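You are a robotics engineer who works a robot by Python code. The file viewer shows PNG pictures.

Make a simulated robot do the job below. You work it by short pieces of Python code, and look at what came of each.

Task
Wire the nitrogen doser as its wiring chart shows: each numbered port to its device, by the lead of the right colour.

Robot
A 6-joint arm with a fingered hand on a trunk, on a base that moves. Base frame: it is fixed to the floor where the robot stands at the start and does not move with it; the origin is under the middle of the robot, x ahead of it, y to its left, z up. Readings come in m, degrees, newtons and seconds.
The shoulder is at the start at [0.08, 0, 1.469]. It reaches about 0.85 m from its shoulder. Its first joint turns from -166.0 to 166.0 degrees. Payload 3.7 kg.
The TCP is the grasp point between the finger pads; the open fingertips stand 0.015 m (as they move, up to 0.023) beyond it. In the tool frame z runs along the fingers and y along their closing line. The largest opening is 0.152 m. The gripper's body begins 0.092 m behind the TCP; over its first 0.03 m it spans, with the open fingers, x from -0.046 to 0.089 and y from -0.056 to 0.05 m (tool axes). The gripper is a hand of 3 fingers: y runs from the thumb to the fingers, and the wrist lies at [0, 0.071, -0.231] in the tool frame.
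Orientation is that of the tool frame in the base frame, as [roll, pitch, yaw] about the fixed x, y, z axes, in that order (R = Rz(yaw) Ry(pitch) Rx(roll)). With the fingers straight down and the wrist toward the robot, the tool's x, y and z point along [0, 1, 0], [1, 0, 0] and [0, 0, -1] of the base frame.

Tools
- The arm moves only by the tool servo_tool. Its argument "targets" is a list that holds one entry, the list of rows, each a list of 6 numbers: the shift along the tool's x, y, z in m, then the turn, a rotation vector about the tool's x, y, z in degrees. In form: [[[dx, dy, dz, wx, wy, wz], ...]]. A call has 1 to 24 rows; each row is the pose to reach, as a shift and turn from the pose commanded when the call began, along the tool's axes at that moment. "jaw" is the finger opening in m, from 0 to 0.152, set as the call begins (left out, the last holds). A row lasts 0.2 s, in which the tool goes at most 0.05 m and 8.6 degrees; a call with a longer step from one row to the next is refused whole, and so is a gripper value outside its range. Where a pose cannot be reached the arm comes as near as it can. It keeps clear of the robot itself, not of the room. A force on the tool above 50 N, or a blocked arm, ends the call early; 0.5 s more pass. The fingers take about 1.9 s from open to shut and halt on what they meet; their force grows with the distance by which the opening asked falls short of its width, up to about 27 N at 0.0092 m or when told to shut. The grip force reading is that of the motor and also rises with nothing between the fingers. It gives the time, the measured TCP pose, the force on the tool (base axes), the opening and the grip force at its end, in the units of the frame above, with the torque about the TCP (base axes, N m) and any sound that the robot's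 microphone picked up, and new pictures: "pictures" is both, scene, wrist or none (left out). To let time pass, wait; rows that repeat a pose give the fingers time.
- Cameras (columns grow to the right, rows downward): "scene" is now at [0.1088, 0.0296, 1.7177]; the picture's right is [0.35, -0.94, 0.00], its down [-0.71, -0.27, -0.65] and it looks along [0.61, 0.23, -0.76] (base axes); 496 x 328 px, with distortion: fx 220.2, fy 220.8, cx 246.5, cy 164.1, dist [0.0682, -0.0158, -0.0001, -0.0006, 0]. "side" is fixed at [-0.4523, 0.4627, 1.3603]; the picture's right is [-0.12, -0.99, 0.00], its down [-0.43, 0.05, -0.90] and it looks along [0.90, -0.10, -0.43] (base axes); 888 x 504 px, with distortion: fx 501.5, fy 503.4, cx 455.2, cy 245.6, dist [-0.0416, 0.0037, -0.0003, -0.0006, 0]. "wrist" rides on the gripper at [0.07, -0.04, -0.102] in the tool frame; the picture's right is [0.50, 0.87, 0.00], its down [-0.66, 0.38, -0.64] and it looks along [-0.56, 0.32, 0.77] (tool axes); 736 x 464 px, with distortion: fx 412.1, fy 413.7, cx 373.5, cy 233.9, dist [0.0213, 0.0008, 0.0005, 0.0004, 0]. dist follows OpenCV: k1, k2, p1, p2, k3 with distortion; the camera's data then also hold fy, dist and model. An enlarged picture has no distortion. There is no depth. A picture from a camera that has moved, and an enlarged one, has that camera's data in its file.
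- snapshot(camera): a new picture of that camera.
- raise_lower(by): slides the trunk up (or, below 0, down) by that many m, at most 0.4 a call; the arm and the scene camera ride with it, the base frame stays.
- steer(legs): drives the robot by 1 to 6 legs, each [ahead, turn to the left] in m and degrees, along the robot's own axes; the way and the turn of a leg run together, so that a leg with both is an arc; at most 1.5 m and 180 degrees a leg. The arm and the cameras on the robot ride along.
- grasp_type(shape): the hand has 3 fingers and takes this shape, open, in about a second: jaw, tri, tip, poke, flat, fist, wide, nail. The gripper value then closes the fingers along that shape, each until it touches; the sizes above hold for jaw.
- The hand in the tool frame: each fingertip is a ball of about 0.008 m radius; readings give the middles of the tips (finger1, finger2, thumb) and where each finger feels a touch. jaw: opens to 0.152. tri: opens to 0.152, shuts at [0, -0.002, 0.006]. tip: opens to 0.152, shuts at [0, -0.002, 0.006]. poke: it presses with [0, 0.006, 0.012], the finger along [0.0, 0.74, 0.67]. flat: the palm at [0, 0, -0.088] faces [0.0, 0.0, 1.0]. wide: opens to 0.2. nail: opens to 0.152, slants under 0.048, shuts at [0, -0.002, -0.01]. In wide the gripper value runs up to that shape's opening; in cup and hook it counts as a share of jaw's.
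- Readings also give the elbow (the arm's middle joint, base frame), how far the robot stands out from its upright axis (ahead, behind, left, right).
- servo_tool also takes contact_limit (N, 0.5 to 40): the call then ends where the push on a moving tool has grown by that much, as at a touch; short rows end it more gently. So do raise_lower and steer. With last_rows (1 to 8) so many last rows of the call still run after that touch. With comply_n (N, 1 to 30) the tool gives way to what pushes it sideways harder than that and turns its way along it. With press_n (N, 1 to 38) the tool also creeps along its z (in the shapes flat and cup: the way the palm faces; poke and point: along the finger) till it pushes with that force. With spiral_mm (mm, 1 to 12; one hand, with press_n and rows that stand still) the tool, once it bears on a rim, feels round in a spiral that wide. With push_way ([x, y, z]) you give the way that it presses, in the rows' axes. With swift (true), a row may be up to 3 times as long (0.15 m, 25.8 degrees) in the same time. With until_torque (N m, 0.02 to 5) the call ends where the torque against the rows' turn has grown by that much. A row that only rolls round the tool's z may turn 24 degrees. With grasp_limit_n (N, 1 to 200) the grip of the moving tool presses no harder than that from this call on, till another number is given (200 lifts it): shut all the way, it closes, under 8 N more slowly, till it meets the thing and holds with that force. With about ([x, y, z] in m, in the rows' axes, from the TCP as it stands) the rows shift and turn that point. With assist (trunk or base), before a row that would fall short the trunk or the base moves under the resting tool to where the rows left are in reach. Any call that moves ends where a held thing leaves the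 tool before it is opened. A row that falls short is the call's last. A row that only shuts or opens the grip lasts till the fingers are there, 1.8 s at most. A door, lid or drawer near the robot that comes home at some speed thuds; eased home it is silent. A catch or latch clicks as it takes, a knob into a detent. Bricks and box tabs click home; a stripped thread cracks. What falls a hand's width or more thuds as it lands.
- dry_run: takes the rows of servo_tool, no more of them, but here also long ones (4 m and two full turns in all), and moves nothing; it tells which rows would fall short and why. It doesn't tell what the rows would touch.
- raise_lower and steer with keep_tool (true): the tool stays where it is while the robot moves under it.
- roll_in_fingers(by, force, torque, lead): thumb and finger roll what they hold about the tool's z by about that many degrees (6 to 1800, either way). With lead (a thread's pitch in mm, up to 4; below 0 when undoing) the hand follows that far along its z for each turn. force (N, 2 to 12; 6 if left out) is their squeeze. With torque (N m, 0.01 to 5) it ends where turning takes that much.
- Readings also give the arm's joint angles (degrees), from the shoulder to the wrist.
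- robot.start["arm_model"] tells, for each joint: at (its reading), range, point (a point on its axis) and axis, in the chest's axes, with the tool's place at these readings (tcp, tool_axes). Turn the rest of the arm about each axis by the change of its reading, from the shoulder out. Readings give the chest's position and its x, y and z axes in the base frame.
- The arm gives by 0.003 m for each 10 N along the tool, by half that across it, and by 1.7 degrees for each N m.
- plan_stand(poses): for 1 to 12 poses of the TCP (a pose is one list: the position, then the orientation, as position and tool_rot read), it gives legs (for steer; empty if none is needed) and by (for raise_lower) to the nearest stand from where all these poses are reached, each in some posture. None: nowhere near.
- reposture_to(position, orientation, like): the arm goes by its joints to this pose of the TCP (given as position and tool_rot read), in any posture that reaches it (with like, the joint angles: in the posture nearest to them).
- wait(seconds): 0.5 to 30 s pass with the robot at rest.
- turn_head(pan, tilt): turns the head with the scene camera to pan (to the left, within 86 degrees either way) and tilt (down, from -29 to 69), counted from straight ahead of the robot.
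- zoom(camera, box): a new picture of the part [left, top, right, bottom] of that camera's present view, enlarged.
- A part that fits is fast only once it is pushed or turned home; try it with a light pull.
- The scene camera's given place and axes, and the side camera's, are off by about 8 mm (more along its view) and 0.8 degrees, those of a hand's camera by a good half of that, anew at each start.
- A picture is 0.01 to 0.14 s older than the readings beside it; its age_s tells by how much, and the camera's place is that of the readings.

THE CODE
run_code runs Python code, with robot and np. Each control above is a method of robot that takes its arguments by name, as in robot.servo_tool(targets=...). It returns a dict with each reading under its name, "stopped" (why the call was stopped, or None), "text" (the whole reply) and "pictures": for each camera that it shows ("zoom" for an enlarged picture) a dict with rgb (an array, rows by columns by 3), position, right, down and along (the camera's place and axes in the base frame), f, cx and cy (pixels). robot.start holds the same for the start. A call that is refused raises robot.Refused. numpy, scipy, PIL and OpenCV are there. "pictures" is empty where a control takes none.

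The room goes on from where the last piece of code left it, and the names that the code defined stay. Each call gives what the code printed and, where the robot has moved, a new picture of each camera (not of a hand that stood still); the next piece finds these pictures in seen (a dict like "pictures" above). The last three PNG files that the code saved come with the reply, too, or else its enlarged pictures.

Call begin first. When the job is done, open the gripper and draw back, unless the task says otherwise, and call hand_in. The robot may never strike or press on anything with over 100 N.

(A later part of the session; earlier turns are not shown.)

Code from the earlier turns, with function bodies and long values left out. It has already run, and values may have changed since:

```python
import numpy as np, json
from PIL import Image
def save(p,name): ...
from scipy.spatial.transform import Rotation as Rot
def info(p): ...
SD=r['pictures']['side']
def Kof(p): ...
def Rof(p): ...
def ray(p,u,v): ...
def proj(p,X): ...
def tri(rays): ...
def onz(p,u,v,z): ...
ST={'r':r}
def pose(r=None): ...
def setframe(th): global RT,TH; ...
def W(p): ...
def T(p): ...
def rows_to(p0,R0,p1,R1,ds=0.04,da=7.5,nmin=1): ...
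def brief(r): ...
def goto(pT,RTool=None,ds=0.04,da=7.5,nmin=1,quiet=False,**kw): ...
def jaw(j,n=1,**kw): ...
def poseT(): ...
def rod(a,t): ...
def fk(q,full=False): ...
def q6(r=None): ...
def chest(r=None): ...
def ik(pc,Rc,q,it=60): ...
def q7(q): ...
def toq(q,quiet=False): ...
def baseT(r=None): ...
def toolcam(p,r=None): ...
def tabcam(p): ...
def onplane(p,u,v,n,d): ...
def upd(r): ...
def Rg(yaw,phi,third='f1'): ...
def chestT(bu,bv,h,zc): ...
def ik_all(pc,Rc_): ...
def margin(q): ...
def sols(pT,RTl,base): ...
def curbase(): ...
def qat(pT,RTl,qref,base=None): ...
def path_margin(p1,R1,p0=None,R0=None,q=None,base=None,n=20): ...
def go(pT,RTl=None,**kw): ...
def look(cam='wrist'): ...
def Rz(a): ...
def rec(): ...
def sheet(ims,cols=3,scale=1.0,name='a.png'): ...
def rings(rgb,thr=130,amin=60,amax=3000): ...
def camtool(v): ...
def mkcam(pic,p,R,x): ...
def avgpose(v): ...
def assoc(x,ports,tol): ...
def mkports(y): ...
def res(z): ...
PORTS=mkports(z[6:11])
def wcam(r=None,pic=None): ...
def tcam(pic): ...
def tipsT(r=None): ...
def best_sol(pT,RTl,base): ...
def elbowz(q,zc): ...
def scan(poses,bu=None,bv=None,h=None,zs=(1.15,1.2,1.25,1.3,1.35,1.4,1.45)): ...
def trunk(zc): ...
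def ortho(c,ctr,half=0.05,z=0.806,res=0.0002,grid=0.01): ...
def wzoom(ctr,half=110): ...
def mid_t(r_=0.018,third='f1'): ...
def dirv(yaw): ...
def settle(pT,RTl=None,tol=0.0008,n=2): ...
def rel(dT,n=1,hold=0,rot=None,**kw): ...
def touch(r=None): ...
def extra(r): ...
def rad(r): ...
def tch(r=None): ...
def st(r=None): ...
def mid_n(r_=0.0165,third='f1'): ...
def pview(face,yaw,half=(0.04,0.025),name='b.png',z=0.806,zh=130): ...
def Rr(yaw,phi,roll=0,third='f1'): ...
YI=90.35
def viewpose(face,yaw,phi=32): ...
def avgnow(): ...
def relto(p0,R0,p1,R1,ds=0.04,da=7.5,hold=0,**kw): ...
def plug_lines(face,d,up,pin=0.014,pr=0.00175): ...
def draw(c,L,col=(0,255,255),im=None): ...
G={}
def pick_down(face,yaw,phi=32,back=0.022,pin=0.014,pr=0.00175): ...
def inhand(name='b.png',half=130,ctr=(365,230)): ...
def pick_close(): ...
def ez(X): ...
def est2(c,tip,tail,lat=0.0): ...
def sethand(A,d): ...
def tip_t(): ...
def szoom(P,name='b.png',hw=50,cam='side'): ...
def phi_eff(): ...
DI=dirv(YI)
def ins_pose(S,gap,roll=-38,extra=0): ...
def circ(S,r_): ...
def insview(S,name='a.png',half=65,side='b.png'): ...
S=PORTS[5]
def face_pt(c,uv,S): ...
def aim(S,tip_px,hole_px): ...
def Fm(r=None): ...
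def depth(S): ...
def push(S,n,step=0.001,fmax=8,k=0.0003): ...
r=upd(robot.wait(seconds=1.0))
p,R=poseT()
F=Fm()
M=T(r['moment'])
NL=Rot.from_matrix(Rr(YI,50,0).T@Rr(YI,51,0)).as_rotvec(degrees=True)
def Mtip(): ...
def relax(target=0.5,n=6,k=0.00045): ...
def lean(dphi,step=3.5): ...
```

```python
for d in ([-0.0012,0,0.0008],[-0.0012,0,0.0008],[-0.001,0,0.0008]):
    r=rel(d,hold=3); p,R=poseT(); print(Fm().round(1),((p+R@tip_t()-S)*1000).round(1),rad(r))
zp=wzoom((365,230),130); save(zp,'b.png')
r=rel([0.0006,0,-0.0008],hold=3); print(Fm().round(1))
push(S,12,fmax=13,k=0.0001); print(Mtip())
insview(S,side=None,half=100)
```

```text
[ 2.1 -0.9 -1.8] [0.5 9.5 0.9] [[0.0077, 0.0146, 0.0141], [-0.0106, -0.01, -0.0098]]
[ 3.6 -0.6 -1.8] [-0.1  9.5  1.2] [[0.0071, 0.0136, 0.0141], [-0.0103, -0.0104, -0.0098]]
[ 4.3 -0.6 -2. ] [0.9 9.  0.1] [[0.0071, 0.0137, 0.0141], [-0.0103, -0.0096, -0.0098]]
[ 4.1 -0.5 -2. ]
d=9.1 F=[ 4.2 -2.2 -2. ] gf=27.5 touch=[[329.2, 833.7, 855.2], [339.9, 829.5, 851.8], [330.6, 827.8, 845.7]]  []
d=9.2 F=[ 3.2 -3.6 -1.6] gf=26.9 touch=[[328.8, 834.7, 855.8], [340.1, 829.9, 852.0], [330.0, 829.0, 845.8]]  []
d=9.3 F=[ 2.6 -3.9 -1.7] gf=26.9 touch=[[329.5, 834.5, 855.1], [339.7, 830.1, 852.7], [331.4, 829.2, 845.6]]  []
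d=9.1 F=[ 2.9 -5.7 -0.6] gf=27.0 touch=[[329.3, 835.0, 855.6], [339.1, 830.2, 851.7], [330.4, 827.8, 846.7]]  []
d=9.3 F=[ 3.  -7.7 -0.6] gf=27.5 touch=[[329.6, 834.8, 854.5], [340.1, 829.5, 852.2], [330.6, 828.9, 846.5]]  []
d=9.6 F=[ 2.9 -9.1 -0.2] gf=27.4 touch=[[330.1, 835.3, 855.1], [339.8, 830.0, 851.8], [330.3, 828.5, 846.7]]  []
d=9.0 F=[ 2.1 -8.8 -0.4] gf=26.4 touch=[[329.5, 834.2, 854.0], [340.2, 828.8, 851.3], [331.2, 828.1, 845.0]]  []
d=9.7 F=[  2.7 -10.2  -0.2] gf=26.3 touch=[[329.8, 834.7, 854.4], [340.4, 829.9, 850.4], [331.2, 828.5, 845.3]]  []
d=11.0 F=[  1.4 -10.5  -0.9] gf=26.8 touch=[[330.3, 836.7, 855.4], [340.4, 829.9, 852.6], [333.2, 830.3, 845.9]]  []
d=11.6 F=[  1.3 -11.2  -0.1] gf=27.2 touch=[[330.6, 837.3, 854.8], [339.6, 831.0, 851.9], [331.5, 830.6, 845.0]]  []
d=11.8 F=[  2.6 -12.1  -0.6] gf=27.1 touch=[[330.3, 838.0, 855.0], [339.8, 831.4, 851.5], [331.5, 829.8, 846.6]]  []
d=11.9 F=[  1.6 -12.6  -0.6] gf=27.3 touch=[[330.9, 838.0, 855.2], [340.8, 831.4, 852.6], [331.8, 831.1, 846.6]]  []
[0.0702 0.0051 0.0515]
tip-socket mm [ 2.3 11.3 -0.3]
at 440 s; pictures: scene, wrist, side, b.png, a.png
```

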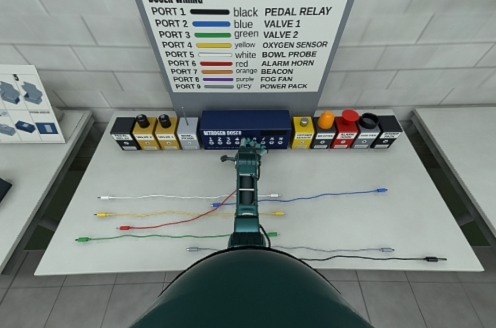

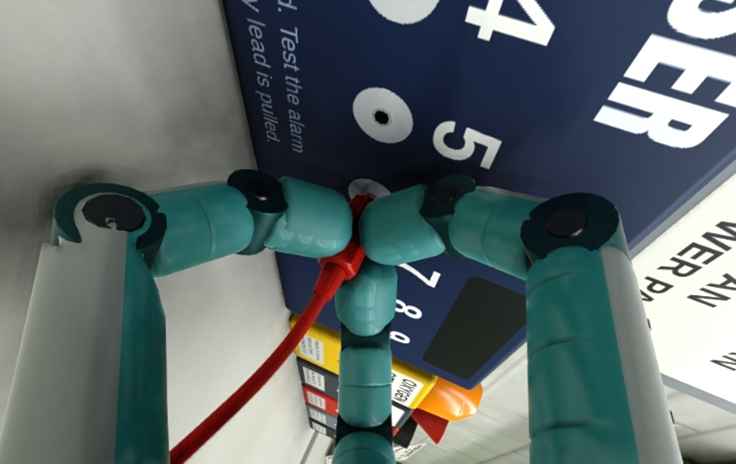

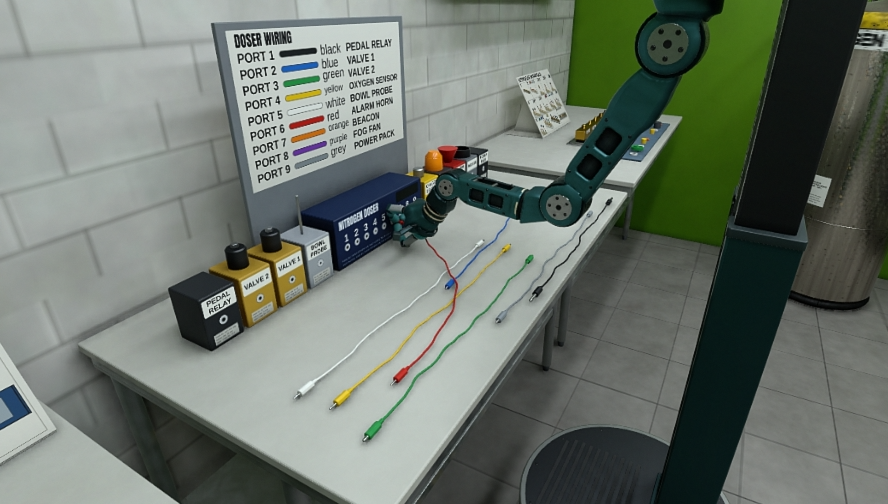

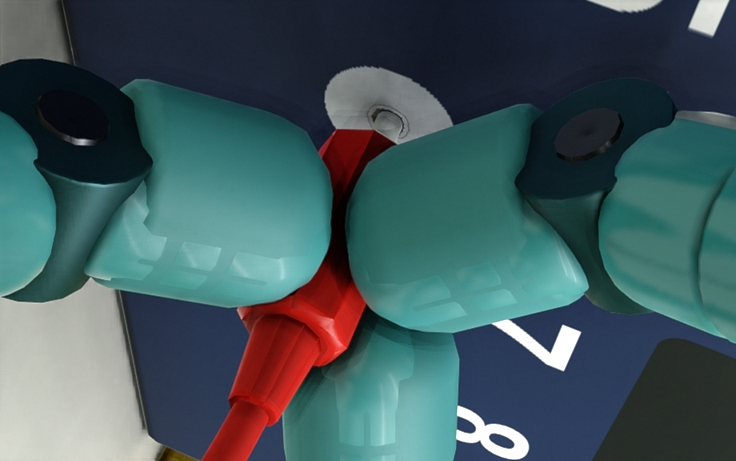

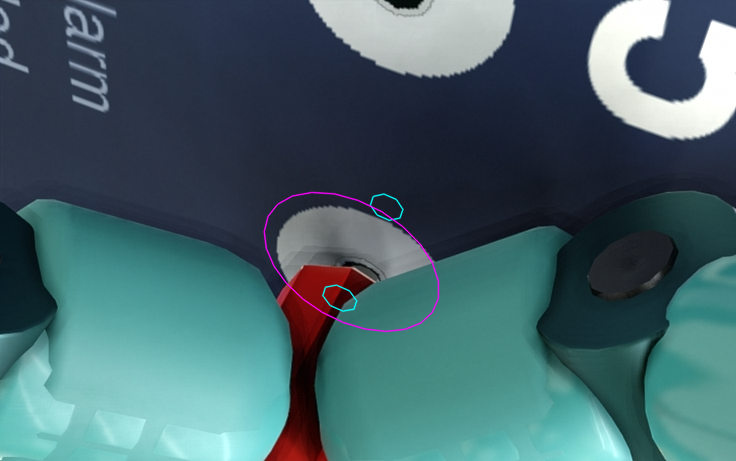

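```python
push(S,8,fmax=20,k=0.0002); print(Mtip())
insview(S,side=None,half=65)
szoom(S,'b.png',hw=42,cam='scene')
```

```text
d=16.3 F=[ 2.  -9.8 -0.2] gf=26.8 touch=[[330.5, 841.8, 854.2], [340.5, 836.0, 851.1], [332.5, 835.2, 844.7]]  ['heard: snap']
d=16.8 F=[  1.6 -10.6  -0.4] gf=27.3 touch=[[330.5, 842.8, 853.8], [340.7, 836.6, 850.0], [333.7, 835.7, 845.1]]  []
d=17.5 F=[  0.2 -13.1  -0.4] gf=27.3 touch=[[328.9, 842.5, 855.1], [340.1, 837.2, 851.7], [331.7, 836.3, 845.4]]  []
d=17.5 F=[  0.4 -12.9  -0.2] gf=26.6 touch=[[329.1, 843.1, 854.8], [340.6, 837.4, 851.1], [332.1, 836.3, 845.6]]  []
d=17.7 F=[  0.8 -16.4  -0.6] gf=27.5 touch=[[329.7, 842.2, 855.1], [340.5, 838.0, 852.2], [332.5, 836.6, 846.1]]  []
d=17.7 F=[ -0.  -16.3  -0.4] gf=26.9 touch=[[329.6, 842.8, 854.8], [339.7, 837.9, 850.8], [332.2, 836.6, 844.7]]  []
d=19.1 F=[ -0.9 -15.2   0. ] gf=27.3 touch=[[331.8, 837.8, 855.3], [341.6, 839.1, 851.8], [333.7, 839.6, 844.6]]  []
d=19.1 F=[  0.9 -16.6   1.3] gf=27.1 touch=[[331.0, 836.8, 854.4], [341.6, 839.9, 851.2], [333.0, 838.9, 843.9]]  []
[-0.0072 -0.0132  0.0676]
tip-socket mm [ 2.5 18.6 -0.6]
at 451 s; pictures: scene, wrist, side, a.png, b.png
```

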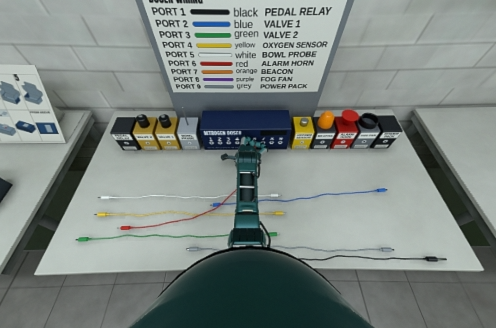

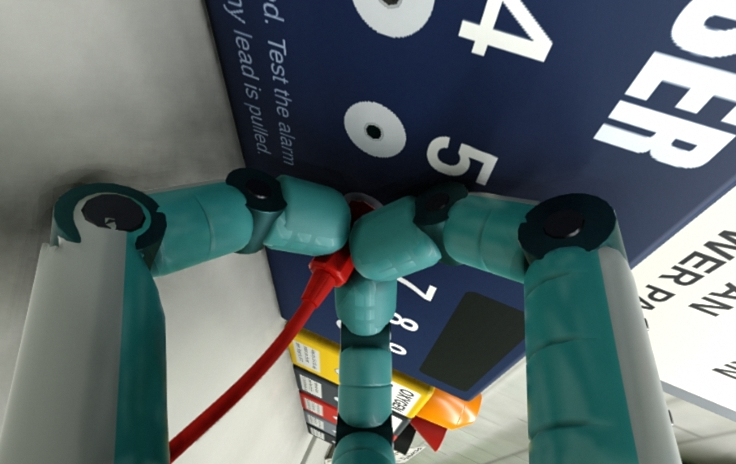

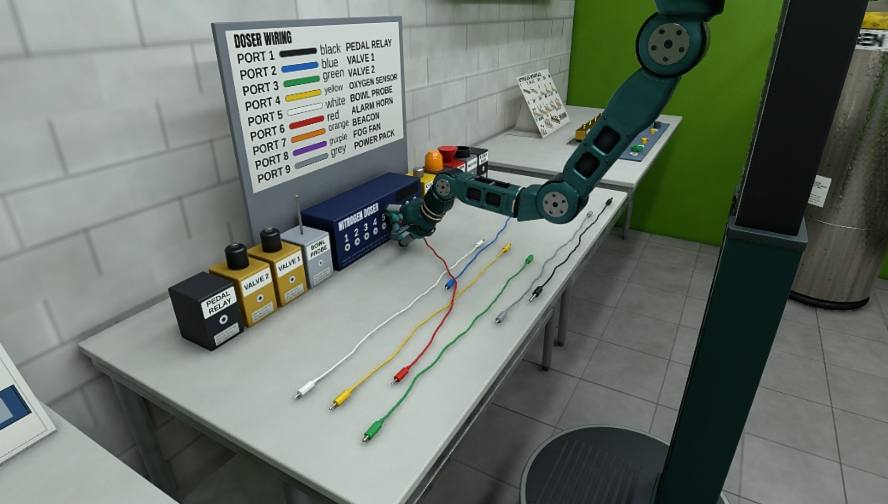

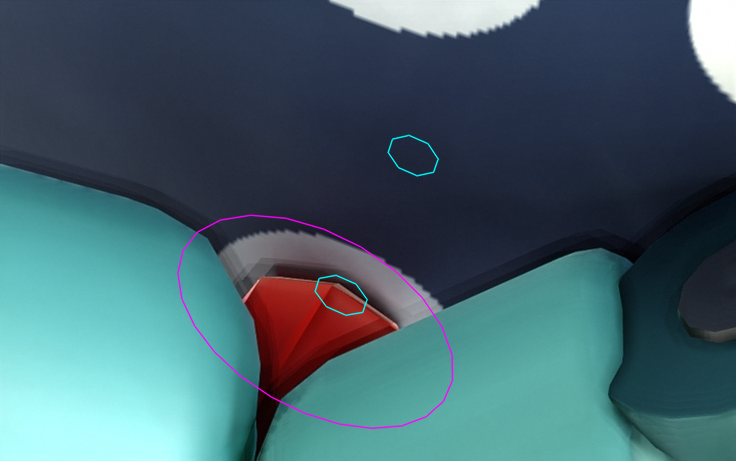

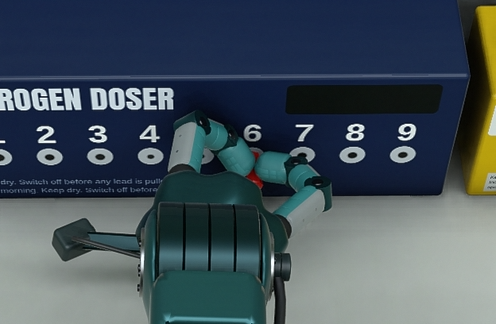

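```python
relax(target=0.0)
d0=depth(S); r=rel(-0.0015*DI,hold=3); print('pull',Fm().round(1),(depth(S)-d0)*1000,extra(r)); relax(target=0.0)
def release(roll=-38):
    r=jaw(0.019,n=3); st()
    r=rel(-0.007*DI,n=2,hold=1); st()
    r=jaw(0.026,n=2)
    up=rod(DI,np.radians(roll))@np.array([0,0,1.])
    r=rel(-0.012*DI+0.012*up,n=4,contact_limit=3); st()
    r=rel(-0.010*DI+0.02*up+[0,0,0.02],n=4,contact_limit=3); st()
release()
r=rel([0,-0.02,0.04],n=2)
szoom(S,'b.png',hw=74); zp=wzoom(proj(wcam(look()),S)[0],120); save(zp,'a.png')
```

```text
relaxed F [-0.6 -0.6  0.1] M [0.14 0.   0.05] d 18.0
pull [0.1 3.8 0.3] -0.35453536717594547 ['mean force: [2.35, 3.04, 0.28]', 'touch: [[0.001, -0.001, -0.0046], [-0.0104, -0.0002, -0.0034], [-0.0046, -0.0093, -0.0032]]']
relaxed F [-0.8 -0.   0.2] M [ 0.11 -0.01  0.08] d 17.7
p=[333.7 844.5 853.5] F=[ 0.2 -1.4 -0.3] w=0.0188 gf=0.1 rad=[[11.5, 17.8, 19.1], [-12.4, -9.7, -10.1]] tipsz=[865.9 860.4 839.7] touch=[[310.2, 853.5, 883.5], None, None]  []
p=[333.6 838.9 855.2] F=[ 0.  -0.4 -0.2] w=0.0189 gf=0.0 rad=[[15.8, 17.8, 19.9], [-10.1, -9.7, -10.2]] tipsz=[869.7 862.1 841. ] touch=None  []
p=[326.1 826.3 862.8] F=[-0.8  0.3  0.1] w=0.0244 gf=0.1 rad=[[22.0, 21.0, 21.4], [-9.7, -9.5, -9.4]] tipsz=[881.2 869.2 846.9] touch=None  []
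p=[313.7 815.8 899.5] F=[ 0.   0.1 -0.2] w=0.0244 gf=0.1 rad=[[22.0, 21.0, 21.4], [-9.7, -9.5, -9.4]] tipsz=[917.9 905.9 883.6] touch=None  []
at 472 s; pictures: scene, wrist, side, b.png, a.png
```

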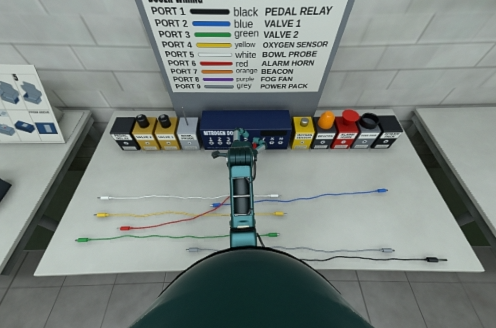

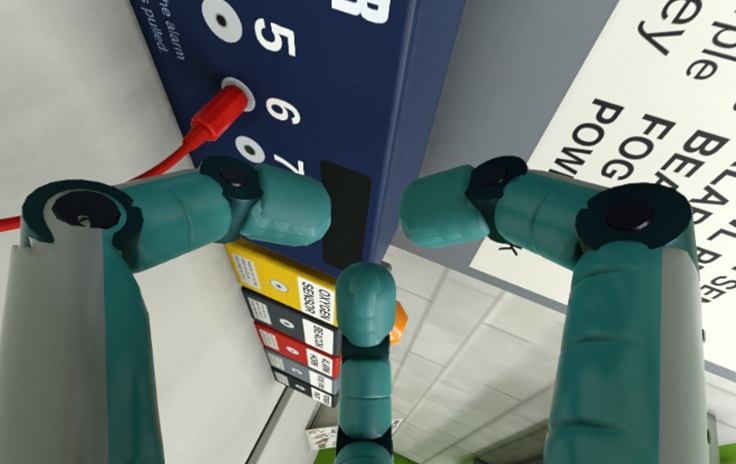

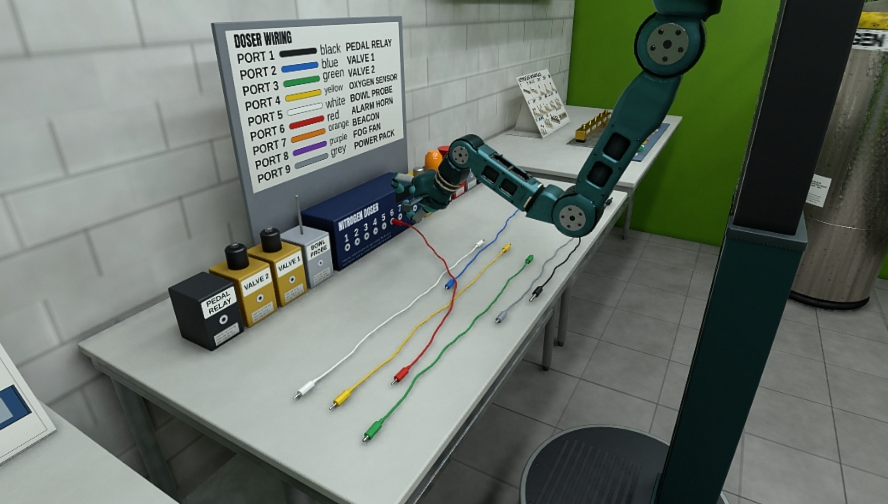

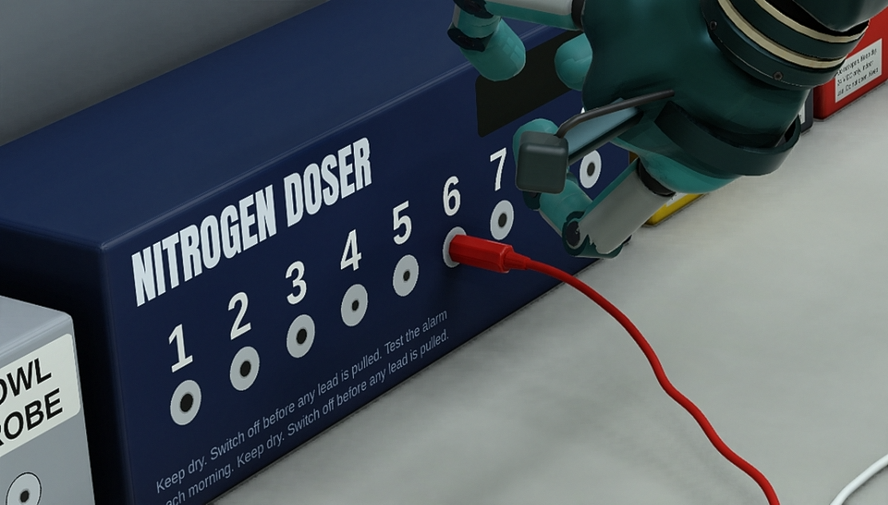

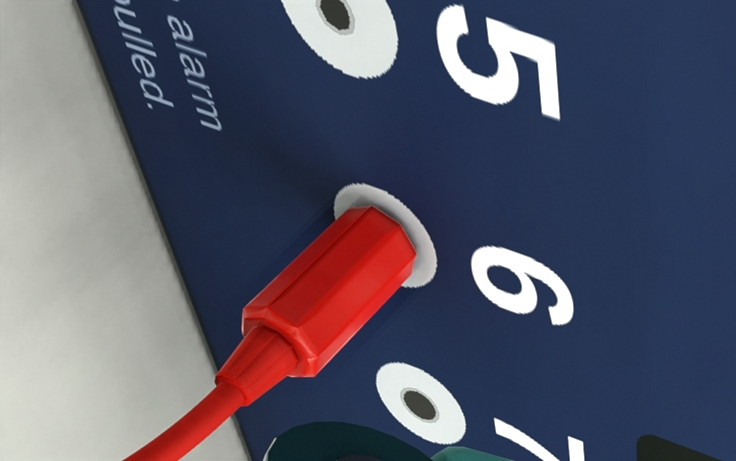

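```python
print('leg foot',onz(tabcam(SD),547,368,0.0), 'next table leg',onz(tabcam(SD),561,344,0.0))
def bestm(pT,RTl,bu,bv=0.15,h=0,zs=np.arange(1.2,1.481,0.02)):
    b=(-99,None,None)
    for zc in zs:
        q=best_sol(pT,RTl,(bu,bv,h,zc))
        if q is None: continue
        m=min(margin(q),(elbowz(q,zc)-0.90)*400,q[2]-22)
        if m>b[0]: b=(m,zc,q)
    return b
print('B2 pick: rows yaw, cols plug u - base u')
dus=np.arange(-0.5,0.51,0.1); print('     ',dus.round(1))
for vv in (0.5,0.68):
  print('v',vv)
  for yw in range(-90,271,30):
    print(f'{yw:5d}',' '.join(f'{min(bestm([0.3+du,vv,0.805],Rg(yw,32),0.3)[0],bestm([0.3+du,vv,0.865],Rg(yw,32),0.3)[0]):4.0f}' for du in dus))
print('insert'); 
for roll in (-38,0,38):
    print(f'{roll:5d}',' '.join(f'{min(bestm([0.3+du,0.835,0.853],Rr(YI,53,roll),0.3)[0],bestm([0.3+du,0.845,0.853],Rr(YI,67,roll),0.3)[0]):4.0f}' for du in dus))
```

```text
leg foot [1.0006 0.5962 0.    ] next table leg [1.1885 0.5997 0.    ]
B2 pick: rows yaw, cols plug u - base u
      [-0.5 -0.4 -0.3 -0.2 -0.1 -0.   0.1  0.2  0.3  0.4  0.5]
v 0.5
  -90  -99  -99    4   14   16   20   28   29   20    9   -1
  -60  -99  -99   14   22   25   30   19    5   13   17   24
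  -30  -99    7   24   32   26   12    7   22   37   50   43
    0  -99   21   23   15    5   12   33   53   59   50   43
   30    1    8    9   10   22   45   45   47   40   38   28
   60   20   24   30   41   46   43   36   24   21   23   12
   90   43   55   62   51   45   27   13    8   11    9  -99
  120   43   49   44   34   20    8    1    2    9    2  -99
  150   29   34   24   14    4   -2   -2    6    8  -99  -99
  180   14   18   12    3   -2   -2    3   13    6  -99  -99
  210  -99    7    9    3    0    3   10   17   15  -99  -99
  240  -99   -5    5   11    7   11   19   25   26   21  -99
  270  -99  -99    4   14   16   20   28   29   20    9   -1
v 0.68
  -90  -99  -99  -99  -99    9   13   18   20  -99  -99  -99
  -60  -99  -99  -99  -99   20   25   18   10   -1  -99  -99
  -30  -99  -99  -99   17   16   12    9   16   25   34  -99
    0  -99  -99    6    2   11   20   33   48   49   41   18
   30  -99    5   19   26   38   56   55   52   43   36   10
   60  -99   37   46   55   55   52   47   38   31   19  -99
   90   15   42   47   46   43   35   29   23   14  -99  -99
  120   15   32   34   31   27   21   17    8   -3  -99  -99
  150  -99   17   19   18   15   10    5   -1  -99  -99  -99
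  180  -99  -99    4    5    4    3    1  -99  -99  -99  -99
  210  -99  -99  -99   -5   -2   -0    0  -99  -99  -99  -99
  240  -99  -99  -99  -99    1    6    6  -99  -99  -99  -99
  270  -99  -99  -99  -99    9   13   18   20  -99  -99  -99
insert
  -38  -99  -99   16   36   41   43   44   41   36   11  -99
    0  -99   23   38   42   46   42   35   28   10  -99  -99
   38  -99   22   32   33   32   31   21  -99  -99  -99  -99
at 472 s; pictures: none, as the robot has not moved
```

```python
scan([([0.405,0.635,0.80],Rg(90,0)),([0.41,0.71,0.80],Rg(90,0)),([0.405,0.635,0.86],Rg(90,0))],zs=(1.3,1.35,1.4,1.45))
go([0.36,0.72,0.94],Rr(85,50,-10),quiet=True)
trunk(1.39)
go([0.40,0.68,0.87],Rg(70,15),quiet=True)
r=jaw(0.03,n=2)
go([0.385,0.66,0.86],Rg(85,3))
cz=pview([0.42,0.633,0],0,half=(0.05,0.035),zh=160)
```

```text
1.3  | m -12 e1.02 [  20   30   69   31 -127   53] | m   7 e1.12 [  17   52   27   27 -108   44] | m -22 e1.03 [  20   32   79   38 -137   62]
1.35  | m  -2 e1.08 [  20   31   56   28 -117   46] |   none       | m -14 e1.07 [  20   30   71   32 -129   55]
1.4  | m  11 e1.14 [  20   36   36   25 -104   39] |   none       | m  -5 e1.12 [  20   31   59   28 -120   48]
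1.45  |   none       |   none       | m   8 e1.19 [  20   34   42   26 -107   41]
Traceback (most recent call last):
  File "code64", line 6, in <module>
    go([0.385,0.66,0.86],Rg(85,3))
    ~~^^^^^^^^^^^^^^^^^^^^^^^^^^^^
  File "code20", line 19, in go
    if m<1 or j>40: raise RuntimeError(f'path bad margin {m:.1f} jump {j:.1f} q {q}')
                    ^^^^^^^^^^^^^^^^^^^^^^^^^^^^^^^^^^^^^^^^^^^^^^^^^^^^^^^^^^^^^^^^^
RuntimeError: path bad margin -1.1 jump 1.0 q [  17.9999   31.0482   61.8808   32.1393 -116.1091   54.2801]
at 477 s; pictures: scene, wrist, side
```

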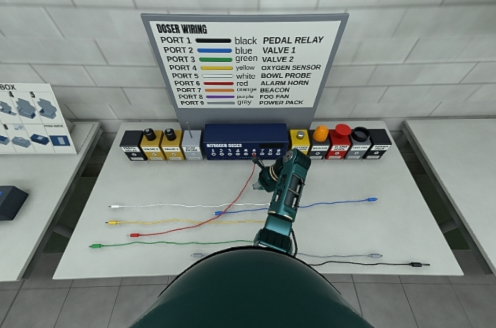

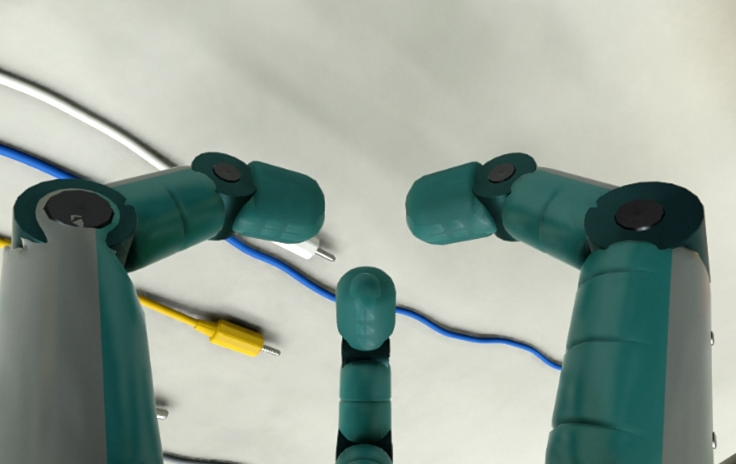

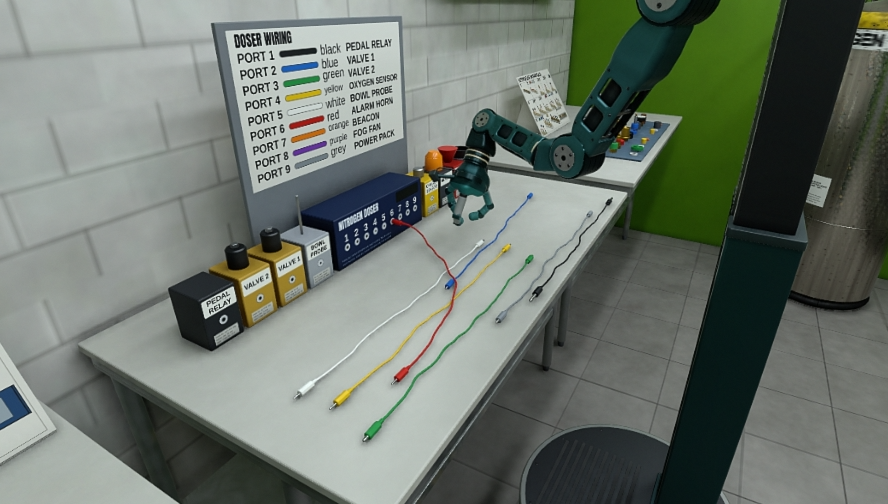

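```python
R=Rg(90,12)
scan([([0.405,0.63,0.805],R),([0.415,0.70,0.805],R)],zs=(1.3,1.33,1.36,1.39))
tcp=np.array([0.406,0.6165,0.8135])-R@mid_n(0.023); print(tcp)
go(tcp+[0,0,0.03],R,quiet=True); trunk(1.35)
go(tcp+[0,0,0.012],R); settle(tcp+[0,0,0.012],R)
r=rel([0,0,-0.012],n=6,contact_limit=2); st()
zp=wzoom((365,230),160); save(zp,'a.png')
r=jaw(0.017,n=3,grasp_limit_n=4); st()
zp=wzoom((365,230),160); save(zp,'b.png')
```

```text
1.3  | m -10 e0.99 [  22   21   86   34 -125   49] | m  -1 e1.04 [  20   34   63   31 -116   45]
1.33  | m  -5 e1.02 [  22   21   80   32 -120   45] | m   5 e1.07 [  20   35   56   30 -110   42]
1.36  | m   0 e1.05 [  22   21   74   30 -115   42] | m  11 e1.11 [  20   36   46   29 -104   38]
1.39  | m   6 e1.08 [  22   21   66   29 -109   38] | m  21 e1.15 [ 20  40  32  28 -94  32]
[0.406  0.6298 0.8061]
Traceback (most recent call last):
  File "code65", line 4, in <module>
    go(tcp+[0,0,0.03],R,quiet=True); trunk(1.35)
    ~~^^^^^^^^^^^^^^^^^^^^^^^^^^^^^
  File "code20", line 19, in go
    if m<1 or j>40: raise RuntimeError(f'path bad margin {m:.1f} jump {j:.1f} q {q}')
                    ^^^^^^^^^^^^^^^^^^^^^^^^^^^^^^^^^^^^^^^^^^^^^^^^^^^^^^^^^^^^^^^^^
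RuntimeError: path bad margin -0.5 jump 1.1 q [  23.1285   20.9752   73.847    29.8748 -115.4849   41.0461]
at 477 s; pictures: none, as the robot has not moved
```

```python
def path_score(wps,zc,start=None,base=None,qref=None):
    c,Rc=curbase() if base is None else base; c=np.array([c[0],c[1],zc])
    p0,R0=poseT() if start is None else start
    q=qat(p0,R0,q6() if qref is None else qref,(c,Rc))
    if q is None: return -999
    m=margin(q)+3
    for p1,R1 in wps:
        w=Rot.from_matrix(R0.T@R1).as_rotvec(); n=int(max(3,np.linalg.norm(np.array(p1)-p0)/0.02,np.degrees(np.linalg.norm(w))/6))
        for s in np.linspace(0,1,n+1)[1:]:
            qn=qat(p0+(np.array(p1)-p0)*s,R0@Rot.from_rotvec(w*s).as_matrix(),q,(c,Rc))
            if qn is None: return -999
            if np.abs(qn-q).max()>35: return -500
            q=qn; m=min(m,margin(q),(elbowz(q,zc)-0.90)*400,q[2]-20)
        p0,R0=np.array(p1),R1
    return m
ZS=np.arange(1.18,1.476,0.015)
def autotrunk(wps,good=12,verbose=False):
    z0=curbase()[0][2]; s0=path_score(wps,z0)
    if s0>=good: return s0
    sc=[path_score(wps,z) for z in ZS]; i=int(np.argmax(sc))
    if verbose or sc[i]<3: print('autotrunk',z0.round(3),round(s0,1),'->',ZS[i].round(3),round(sc[i],1))
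    if sc[i]>s0+1.5 and sc[i]>1.5: trunk(ZS[i]); return sc[i]
    return s0
def path(wps,**kw):
    s=autotrunk(wps)
    for p,R in wps:
        if s<2: autotrunk([(p,R)])
        r=go(p,R,quiet=True,**kw)
        if r['stopped']: raise RuntimeError(r['stopped'])
    return r
print(autotrunk([(tcp+[0,0,0.03],R),(tcp,R)],verbose=True))
go(tcp+[0,0,0.03],R,quiet=True)
go(tcp+[0,0,0.012],R); settle(tcp+[0,0,0.012],R)
r=rel([0,0,-0.012],n=6,contact_limit=2); st()
zp=wzoom((365,230),160); save(zp,'a.png')
r=jaw(0.017,n=3,grasp_limit_n=4); st()
zp=wzoom((365,230),160); save(zp,'b.png')
```

```text
autotrunk 1.388 -0.5 -> 1.465 14.4
14.39286777878587
t=480.9 T=[0.4058 0.6288 0.8167] F=[ 0.5 -0.4  0.6] w=0.0289 gf=0.0 J=[23.1, 27.6, 0.0, 40.2, 26.7, -91.8, 27.8]
p=[406.5 629.2 805.1] F=[-0.8  0.1  0.3] w=0.0289 gf=0.1 rad=[[23.8, 23.5, 22.1], [-9.6, -10.7, -9.8]] tipsz=[819.5 813.1 812.3] touch=None  []
p=[406.4 629.  805.1] F=[-0.3 -0.  -0.1] w=0.0169 gf=0.1 rad=[[16.0, 16.3, 16.0], [-10.7, -10.4, -10.1]] tipsz=[818.9 813.6 813.3] touch=None  []
at 485 s; pictures: scene, wrist, side, a.png, b.png
```

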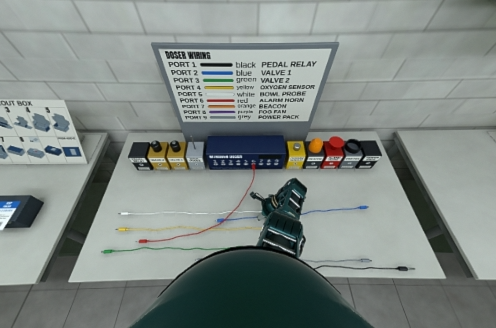

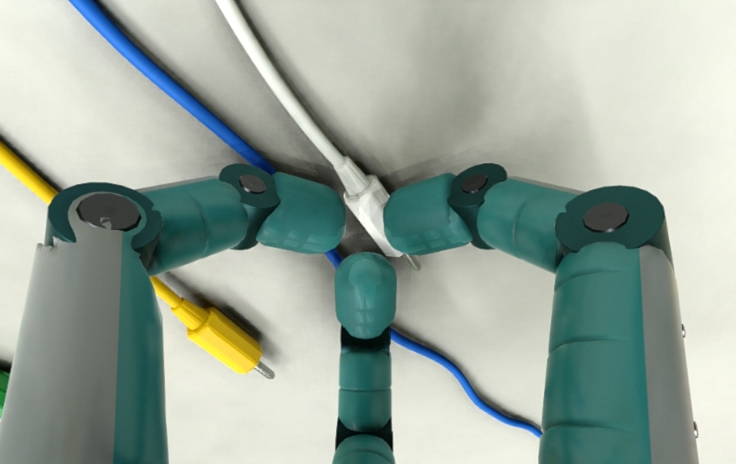

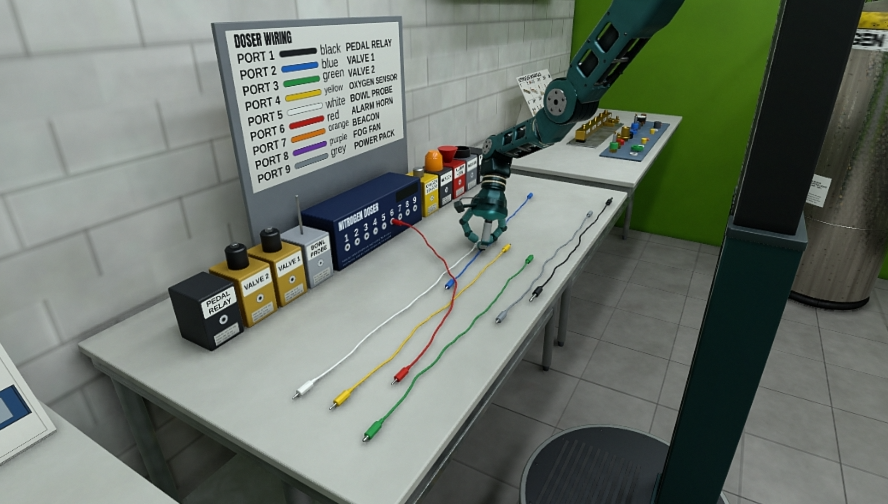

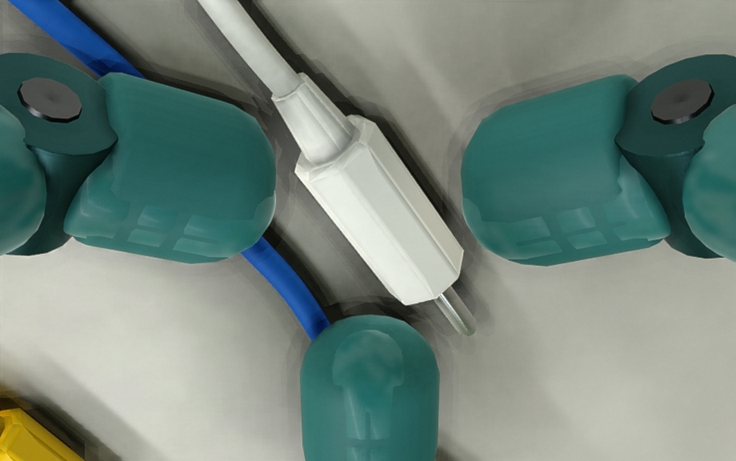

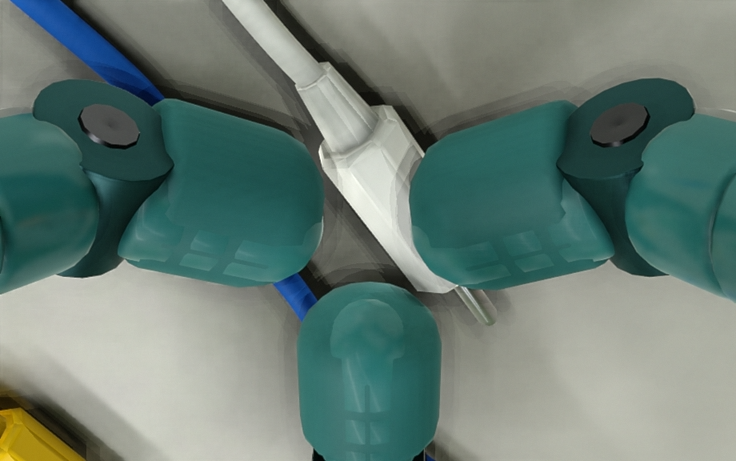

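```python
p,R=poseT()
print(autotrunk([(p+[0.0,0.078,0],R)],verbose=True)); st()
r=rel([0.0,0.078,0],n=12,contact_limit=4); st()
zp=wzoom((365,230),160); save(zp,'a.png')
r=jaw(0.028,n=2); r=rel([0,0,0.04],n=2)
face=np.array([0.415,0.706,0]); yaw=10
path([viewpose(face,yaw)])
cz=pview(face,yaw,half=(0.05,0.035),zh=150)
```

```text
autotrunk 1.468 -999 -> 1.39 6.4
6.355839795829098
p=[406.3 628.9 805.5] F=[-0.4 -0.1 -0.2] w=0.0176 gf=0.0 rad=[[16.9, 15.6, 17.3], [-9.5, -10.0, -9.6]] tipsz=[818.3 813.6 813.1] touch=None  []
p=[405.4 708.5 805.6] F=[-0.3 -0.2  0.2] w=0.0176 gf=0.0 rad=[[16.9, 15.6, 17.3], [-9.5, -10.0, -9.6]] tipsz=[818.4 813.7 813.2] touch=None  []
at 496 s; pictures: scene, wrist, side, a.png, b.png
```

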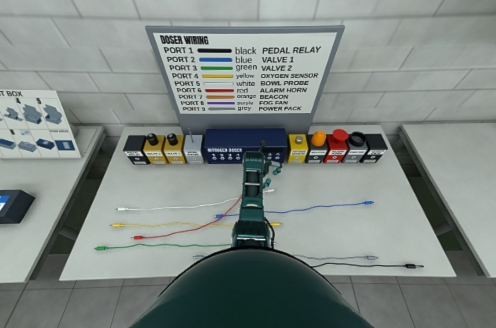

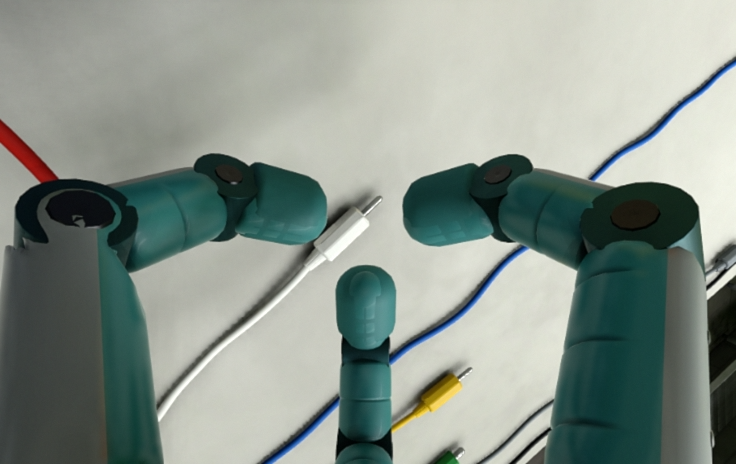

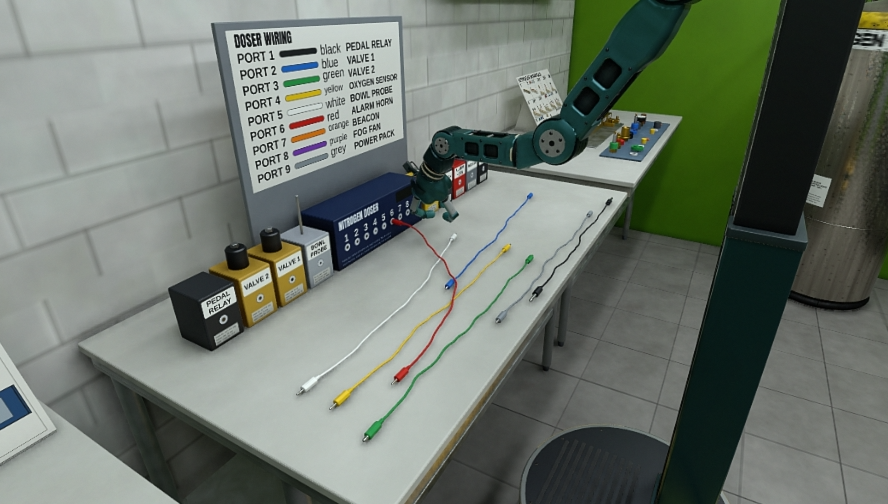

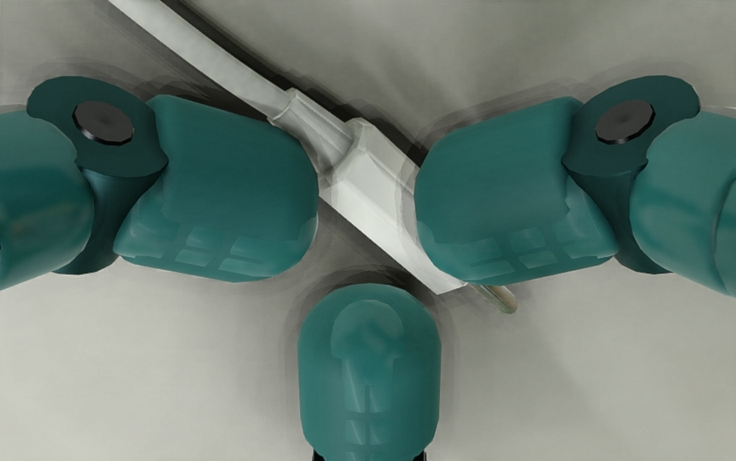

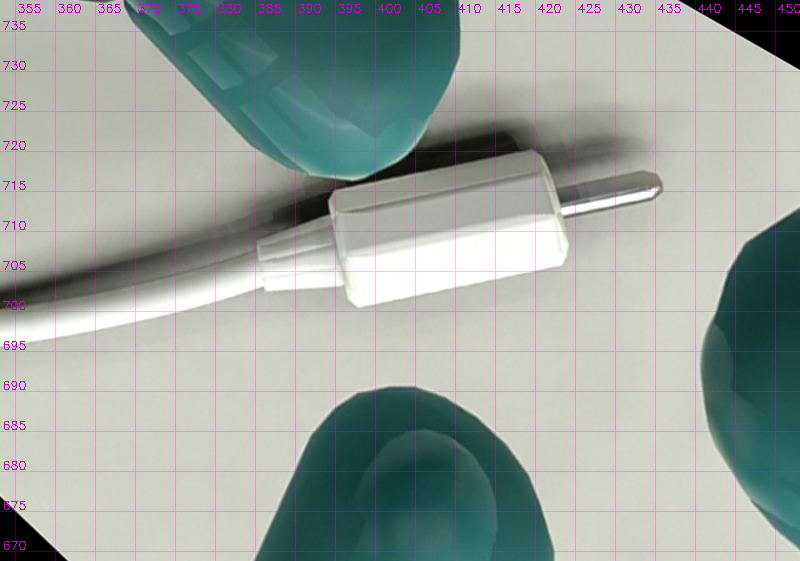

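```python
OV={}
def pview(face,yaw,half=(0.05,0.035),name='b.png',z=0.806,zh=150):
    r=look(); c=wcam(); ctr=np.array(face,float)-0.012*dirv(yaw); ctr[2]=z
    zp=wzoom(proj(c,ctr)[0],zh); cz=wcam(pic=zp); OV.update(ctr=ctr,half=half,res=0.000125)
    Image.fromarray(ortho(cz,ctr[:2],half,z=z,res=0.000125,grid=0.005)).save(name); return cz
OV.update(ctr=np.array([0.415,0.706,0])-0.012*dirv(10),half=(0.05,0.035),res=0.000125)
def opx(px): return np.array([OV['ctr'][0]-OV['half'][0]+px[0]*OV['res'],OV['ctr'][1]+OV['half'][1]-px[1]*OV['res'],0])
def plugfrom(tip,tail):
    A,B=opx(tip),opx(tail); L=np.linalg.norm(A-B); d=(A-B)/L; yaw=np.degrees(np.arctan2(d[1],d[0]))
    print('face',B+0.038*d,'yaw',yaw,'pin',L-0.038); return B+0.038*d,yaw,L-0.038
def firm(seq=(9,14,20,27)):
    for g in seq:
        r=rel([0,0,0.0002],hold=4,grasp_limit_n=g)
        if r['stopped']: break
    st()
face,yaw,pin=plugfrom((661,184),(261,266))
autotrunk([(np.array([face[0],face[1],0.80]),Rg(yaw,32))]); look()
pick_down(face,yaw,pin=pin)
pick_close()
firm()
c=inhand('c.png')
```

```text
face [0.423  0.7133 0.    ] yaw 11.585126224855031 pin 0.013039812891506554
p=[412.5 712.9 807.8] F=[ 0.  -1.   2.9] w=0.0284 gf=0.2 rad=[[23.4, 22.0, 22.0], [-9.3, -10.5, -10.8]] tipsz=[828.1 810.8 811.3] touch=[None, [394.0, 669.6, 800.3], [378.4, 745.6, 801.5]]  []
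planned face [0.423  0.7133] centred face [0.4232 0.7142] tips z [0.8281 0.8108 0.8113]
p=[413.4 711.5 805.2] F=[-0.4 -1.2  4.6] w=0.0111 gf=5.4 rad=[[10.0, 15.1, 13.9], [-12.9, -9.5, -10.1]] tipsz=[821.4 809.6 810.3] touch=[[413.8, 711.1, 811.2], [405.1, 703.4, 805.3], [402.5, 715.1, 805.8]]  []
p=[412.9 713.1 818.5] F=[-0.  -1.  -0.6] w=0.0115 gf=3.4 rad=[[11.9, 15.1, 13.9], [-11.5, -9.5, -10.1]] tipsz=[834.6 822.8 823.5] touch=[[416.0, 714.1, 823.8], [404.7, 705.4, 819.4], [402.3, 716.3, 818.7]]  []
p=[412.6 711.9 820.2] F=[-0.2  0.1 -0.1] w=0.0098 gf=18.5 rad=[[7.8, 14.1, 13.5], [-11.6, -10.1, -11.3]] tipsz=[834.2 825.  826.2] touch=[[411.1, 713.1, 826.6], [405.9, 704.0, 821.3], [402.3, 715.5, 822.9]]  []
at 510 s; pictures: scene, wrist, side, a.png, b.png, c.png
```

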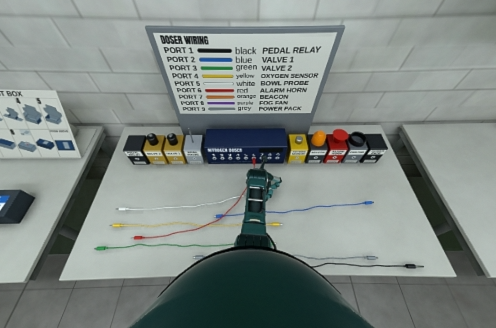

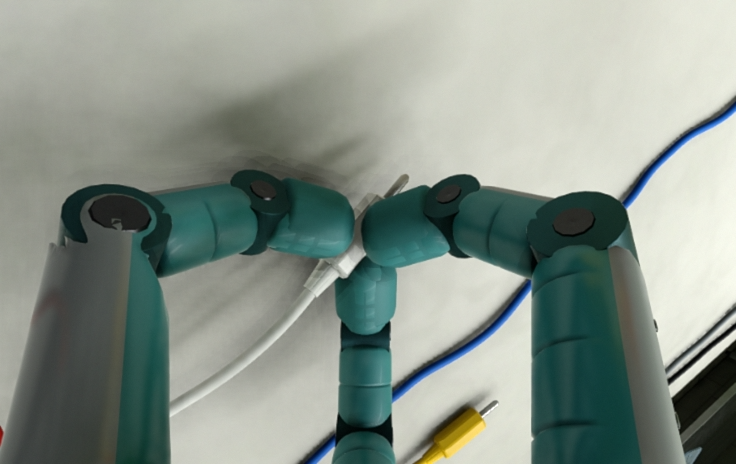

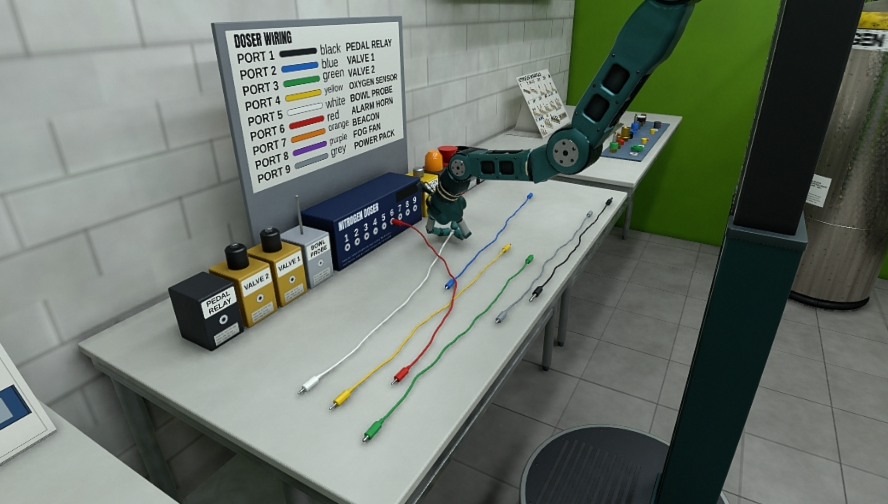

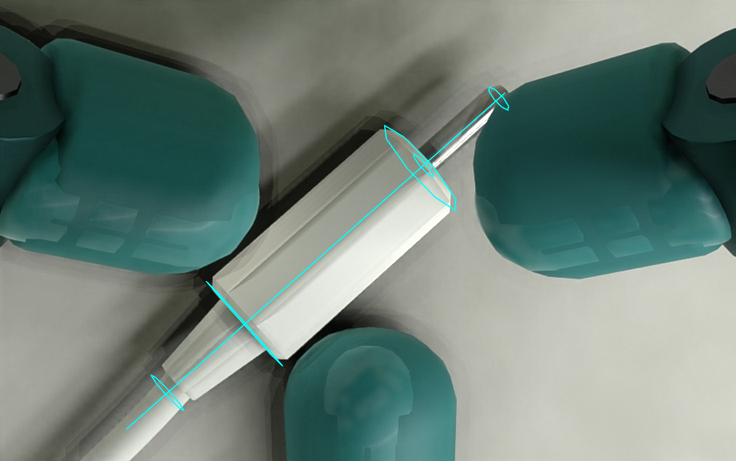

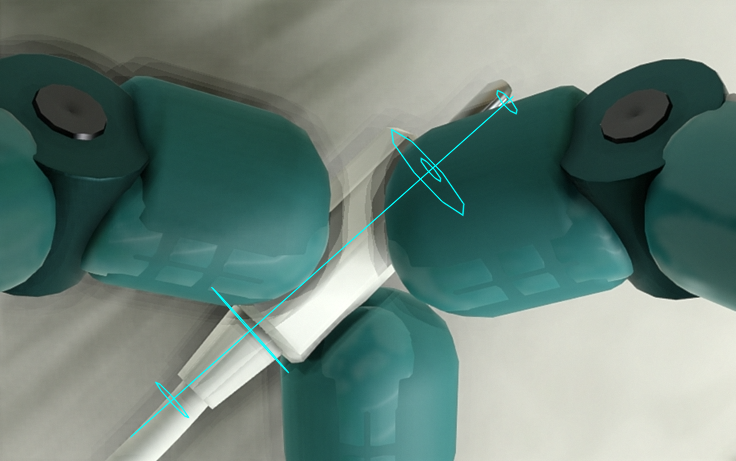

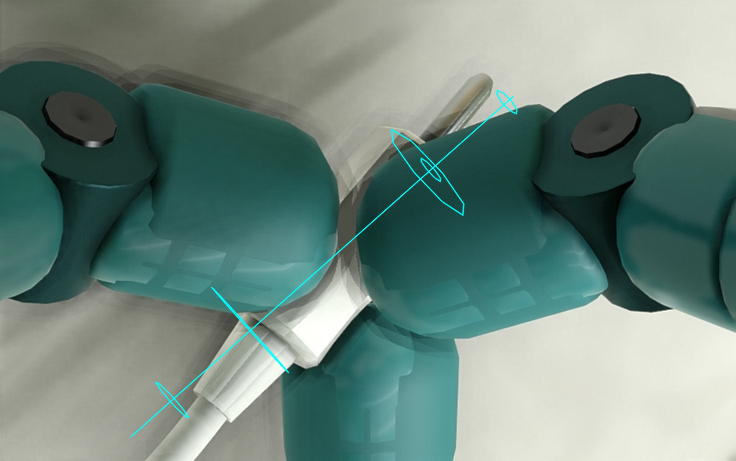

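```python
A,d=est2(c,(489,76),(214,404)); sethand(A,d)
S=PORTS[4]
def approach(S,roll=-38,gap=0.007,hi=0.05):
    p1,R=ins_pose(S,0.035,roll); p2,_=ins_pose(S,gap,roll)
    w=[(p1+[0,-0.01,hi],R),(p1+[0,0,0.012],R),(p2,R)]
    s=autotrunk(w+[(p2+0.02*DI,Rr(YI,68,roll))],good=20)
    go(*w[0],ds=0.02,da=5,quiet=True)
    r=go(*w[1],ds=0.005,quiet=True,contact_limit=4)
    if r['stopped']: raise RuntimeError('touch')
    r=go(*w[2],ds=0.005,quiet=True,contact_limit=3); st()
    insview(S,side=None)
p,R=poseT()
path([(p+[-0.01,0,0.07],R),(np.array([0.33,0.74,0.91]),Rr(70,48,-10))],ds=0.02,da=5)
c=inhand('b.png')
approach(S)
```

```text
tip [17.8107 -0.     18.3618] tail [-17.4188   0.     -19.1772] len 51.48104508656524 phi 46.81791098756537
p=[299.8 821.1 849.9] F=[-0.2  0.9 -0.2] w=0.0094 gf=19.3 rad=[[8.6, 14.1, 13.5], [-12.0, -10.1, -11.3]] tipsz=[861.6 858.8 844.9] touch=[[295.7, 820.2, 854.1], [305.5, 812.4, 852.9], [295.2, 811.6, 846.0]]  []
tip-socket mm [ 1.2 -8.3  0.3]
at 522 s; pictures: scene, wrist, side, b.png, a.png
```

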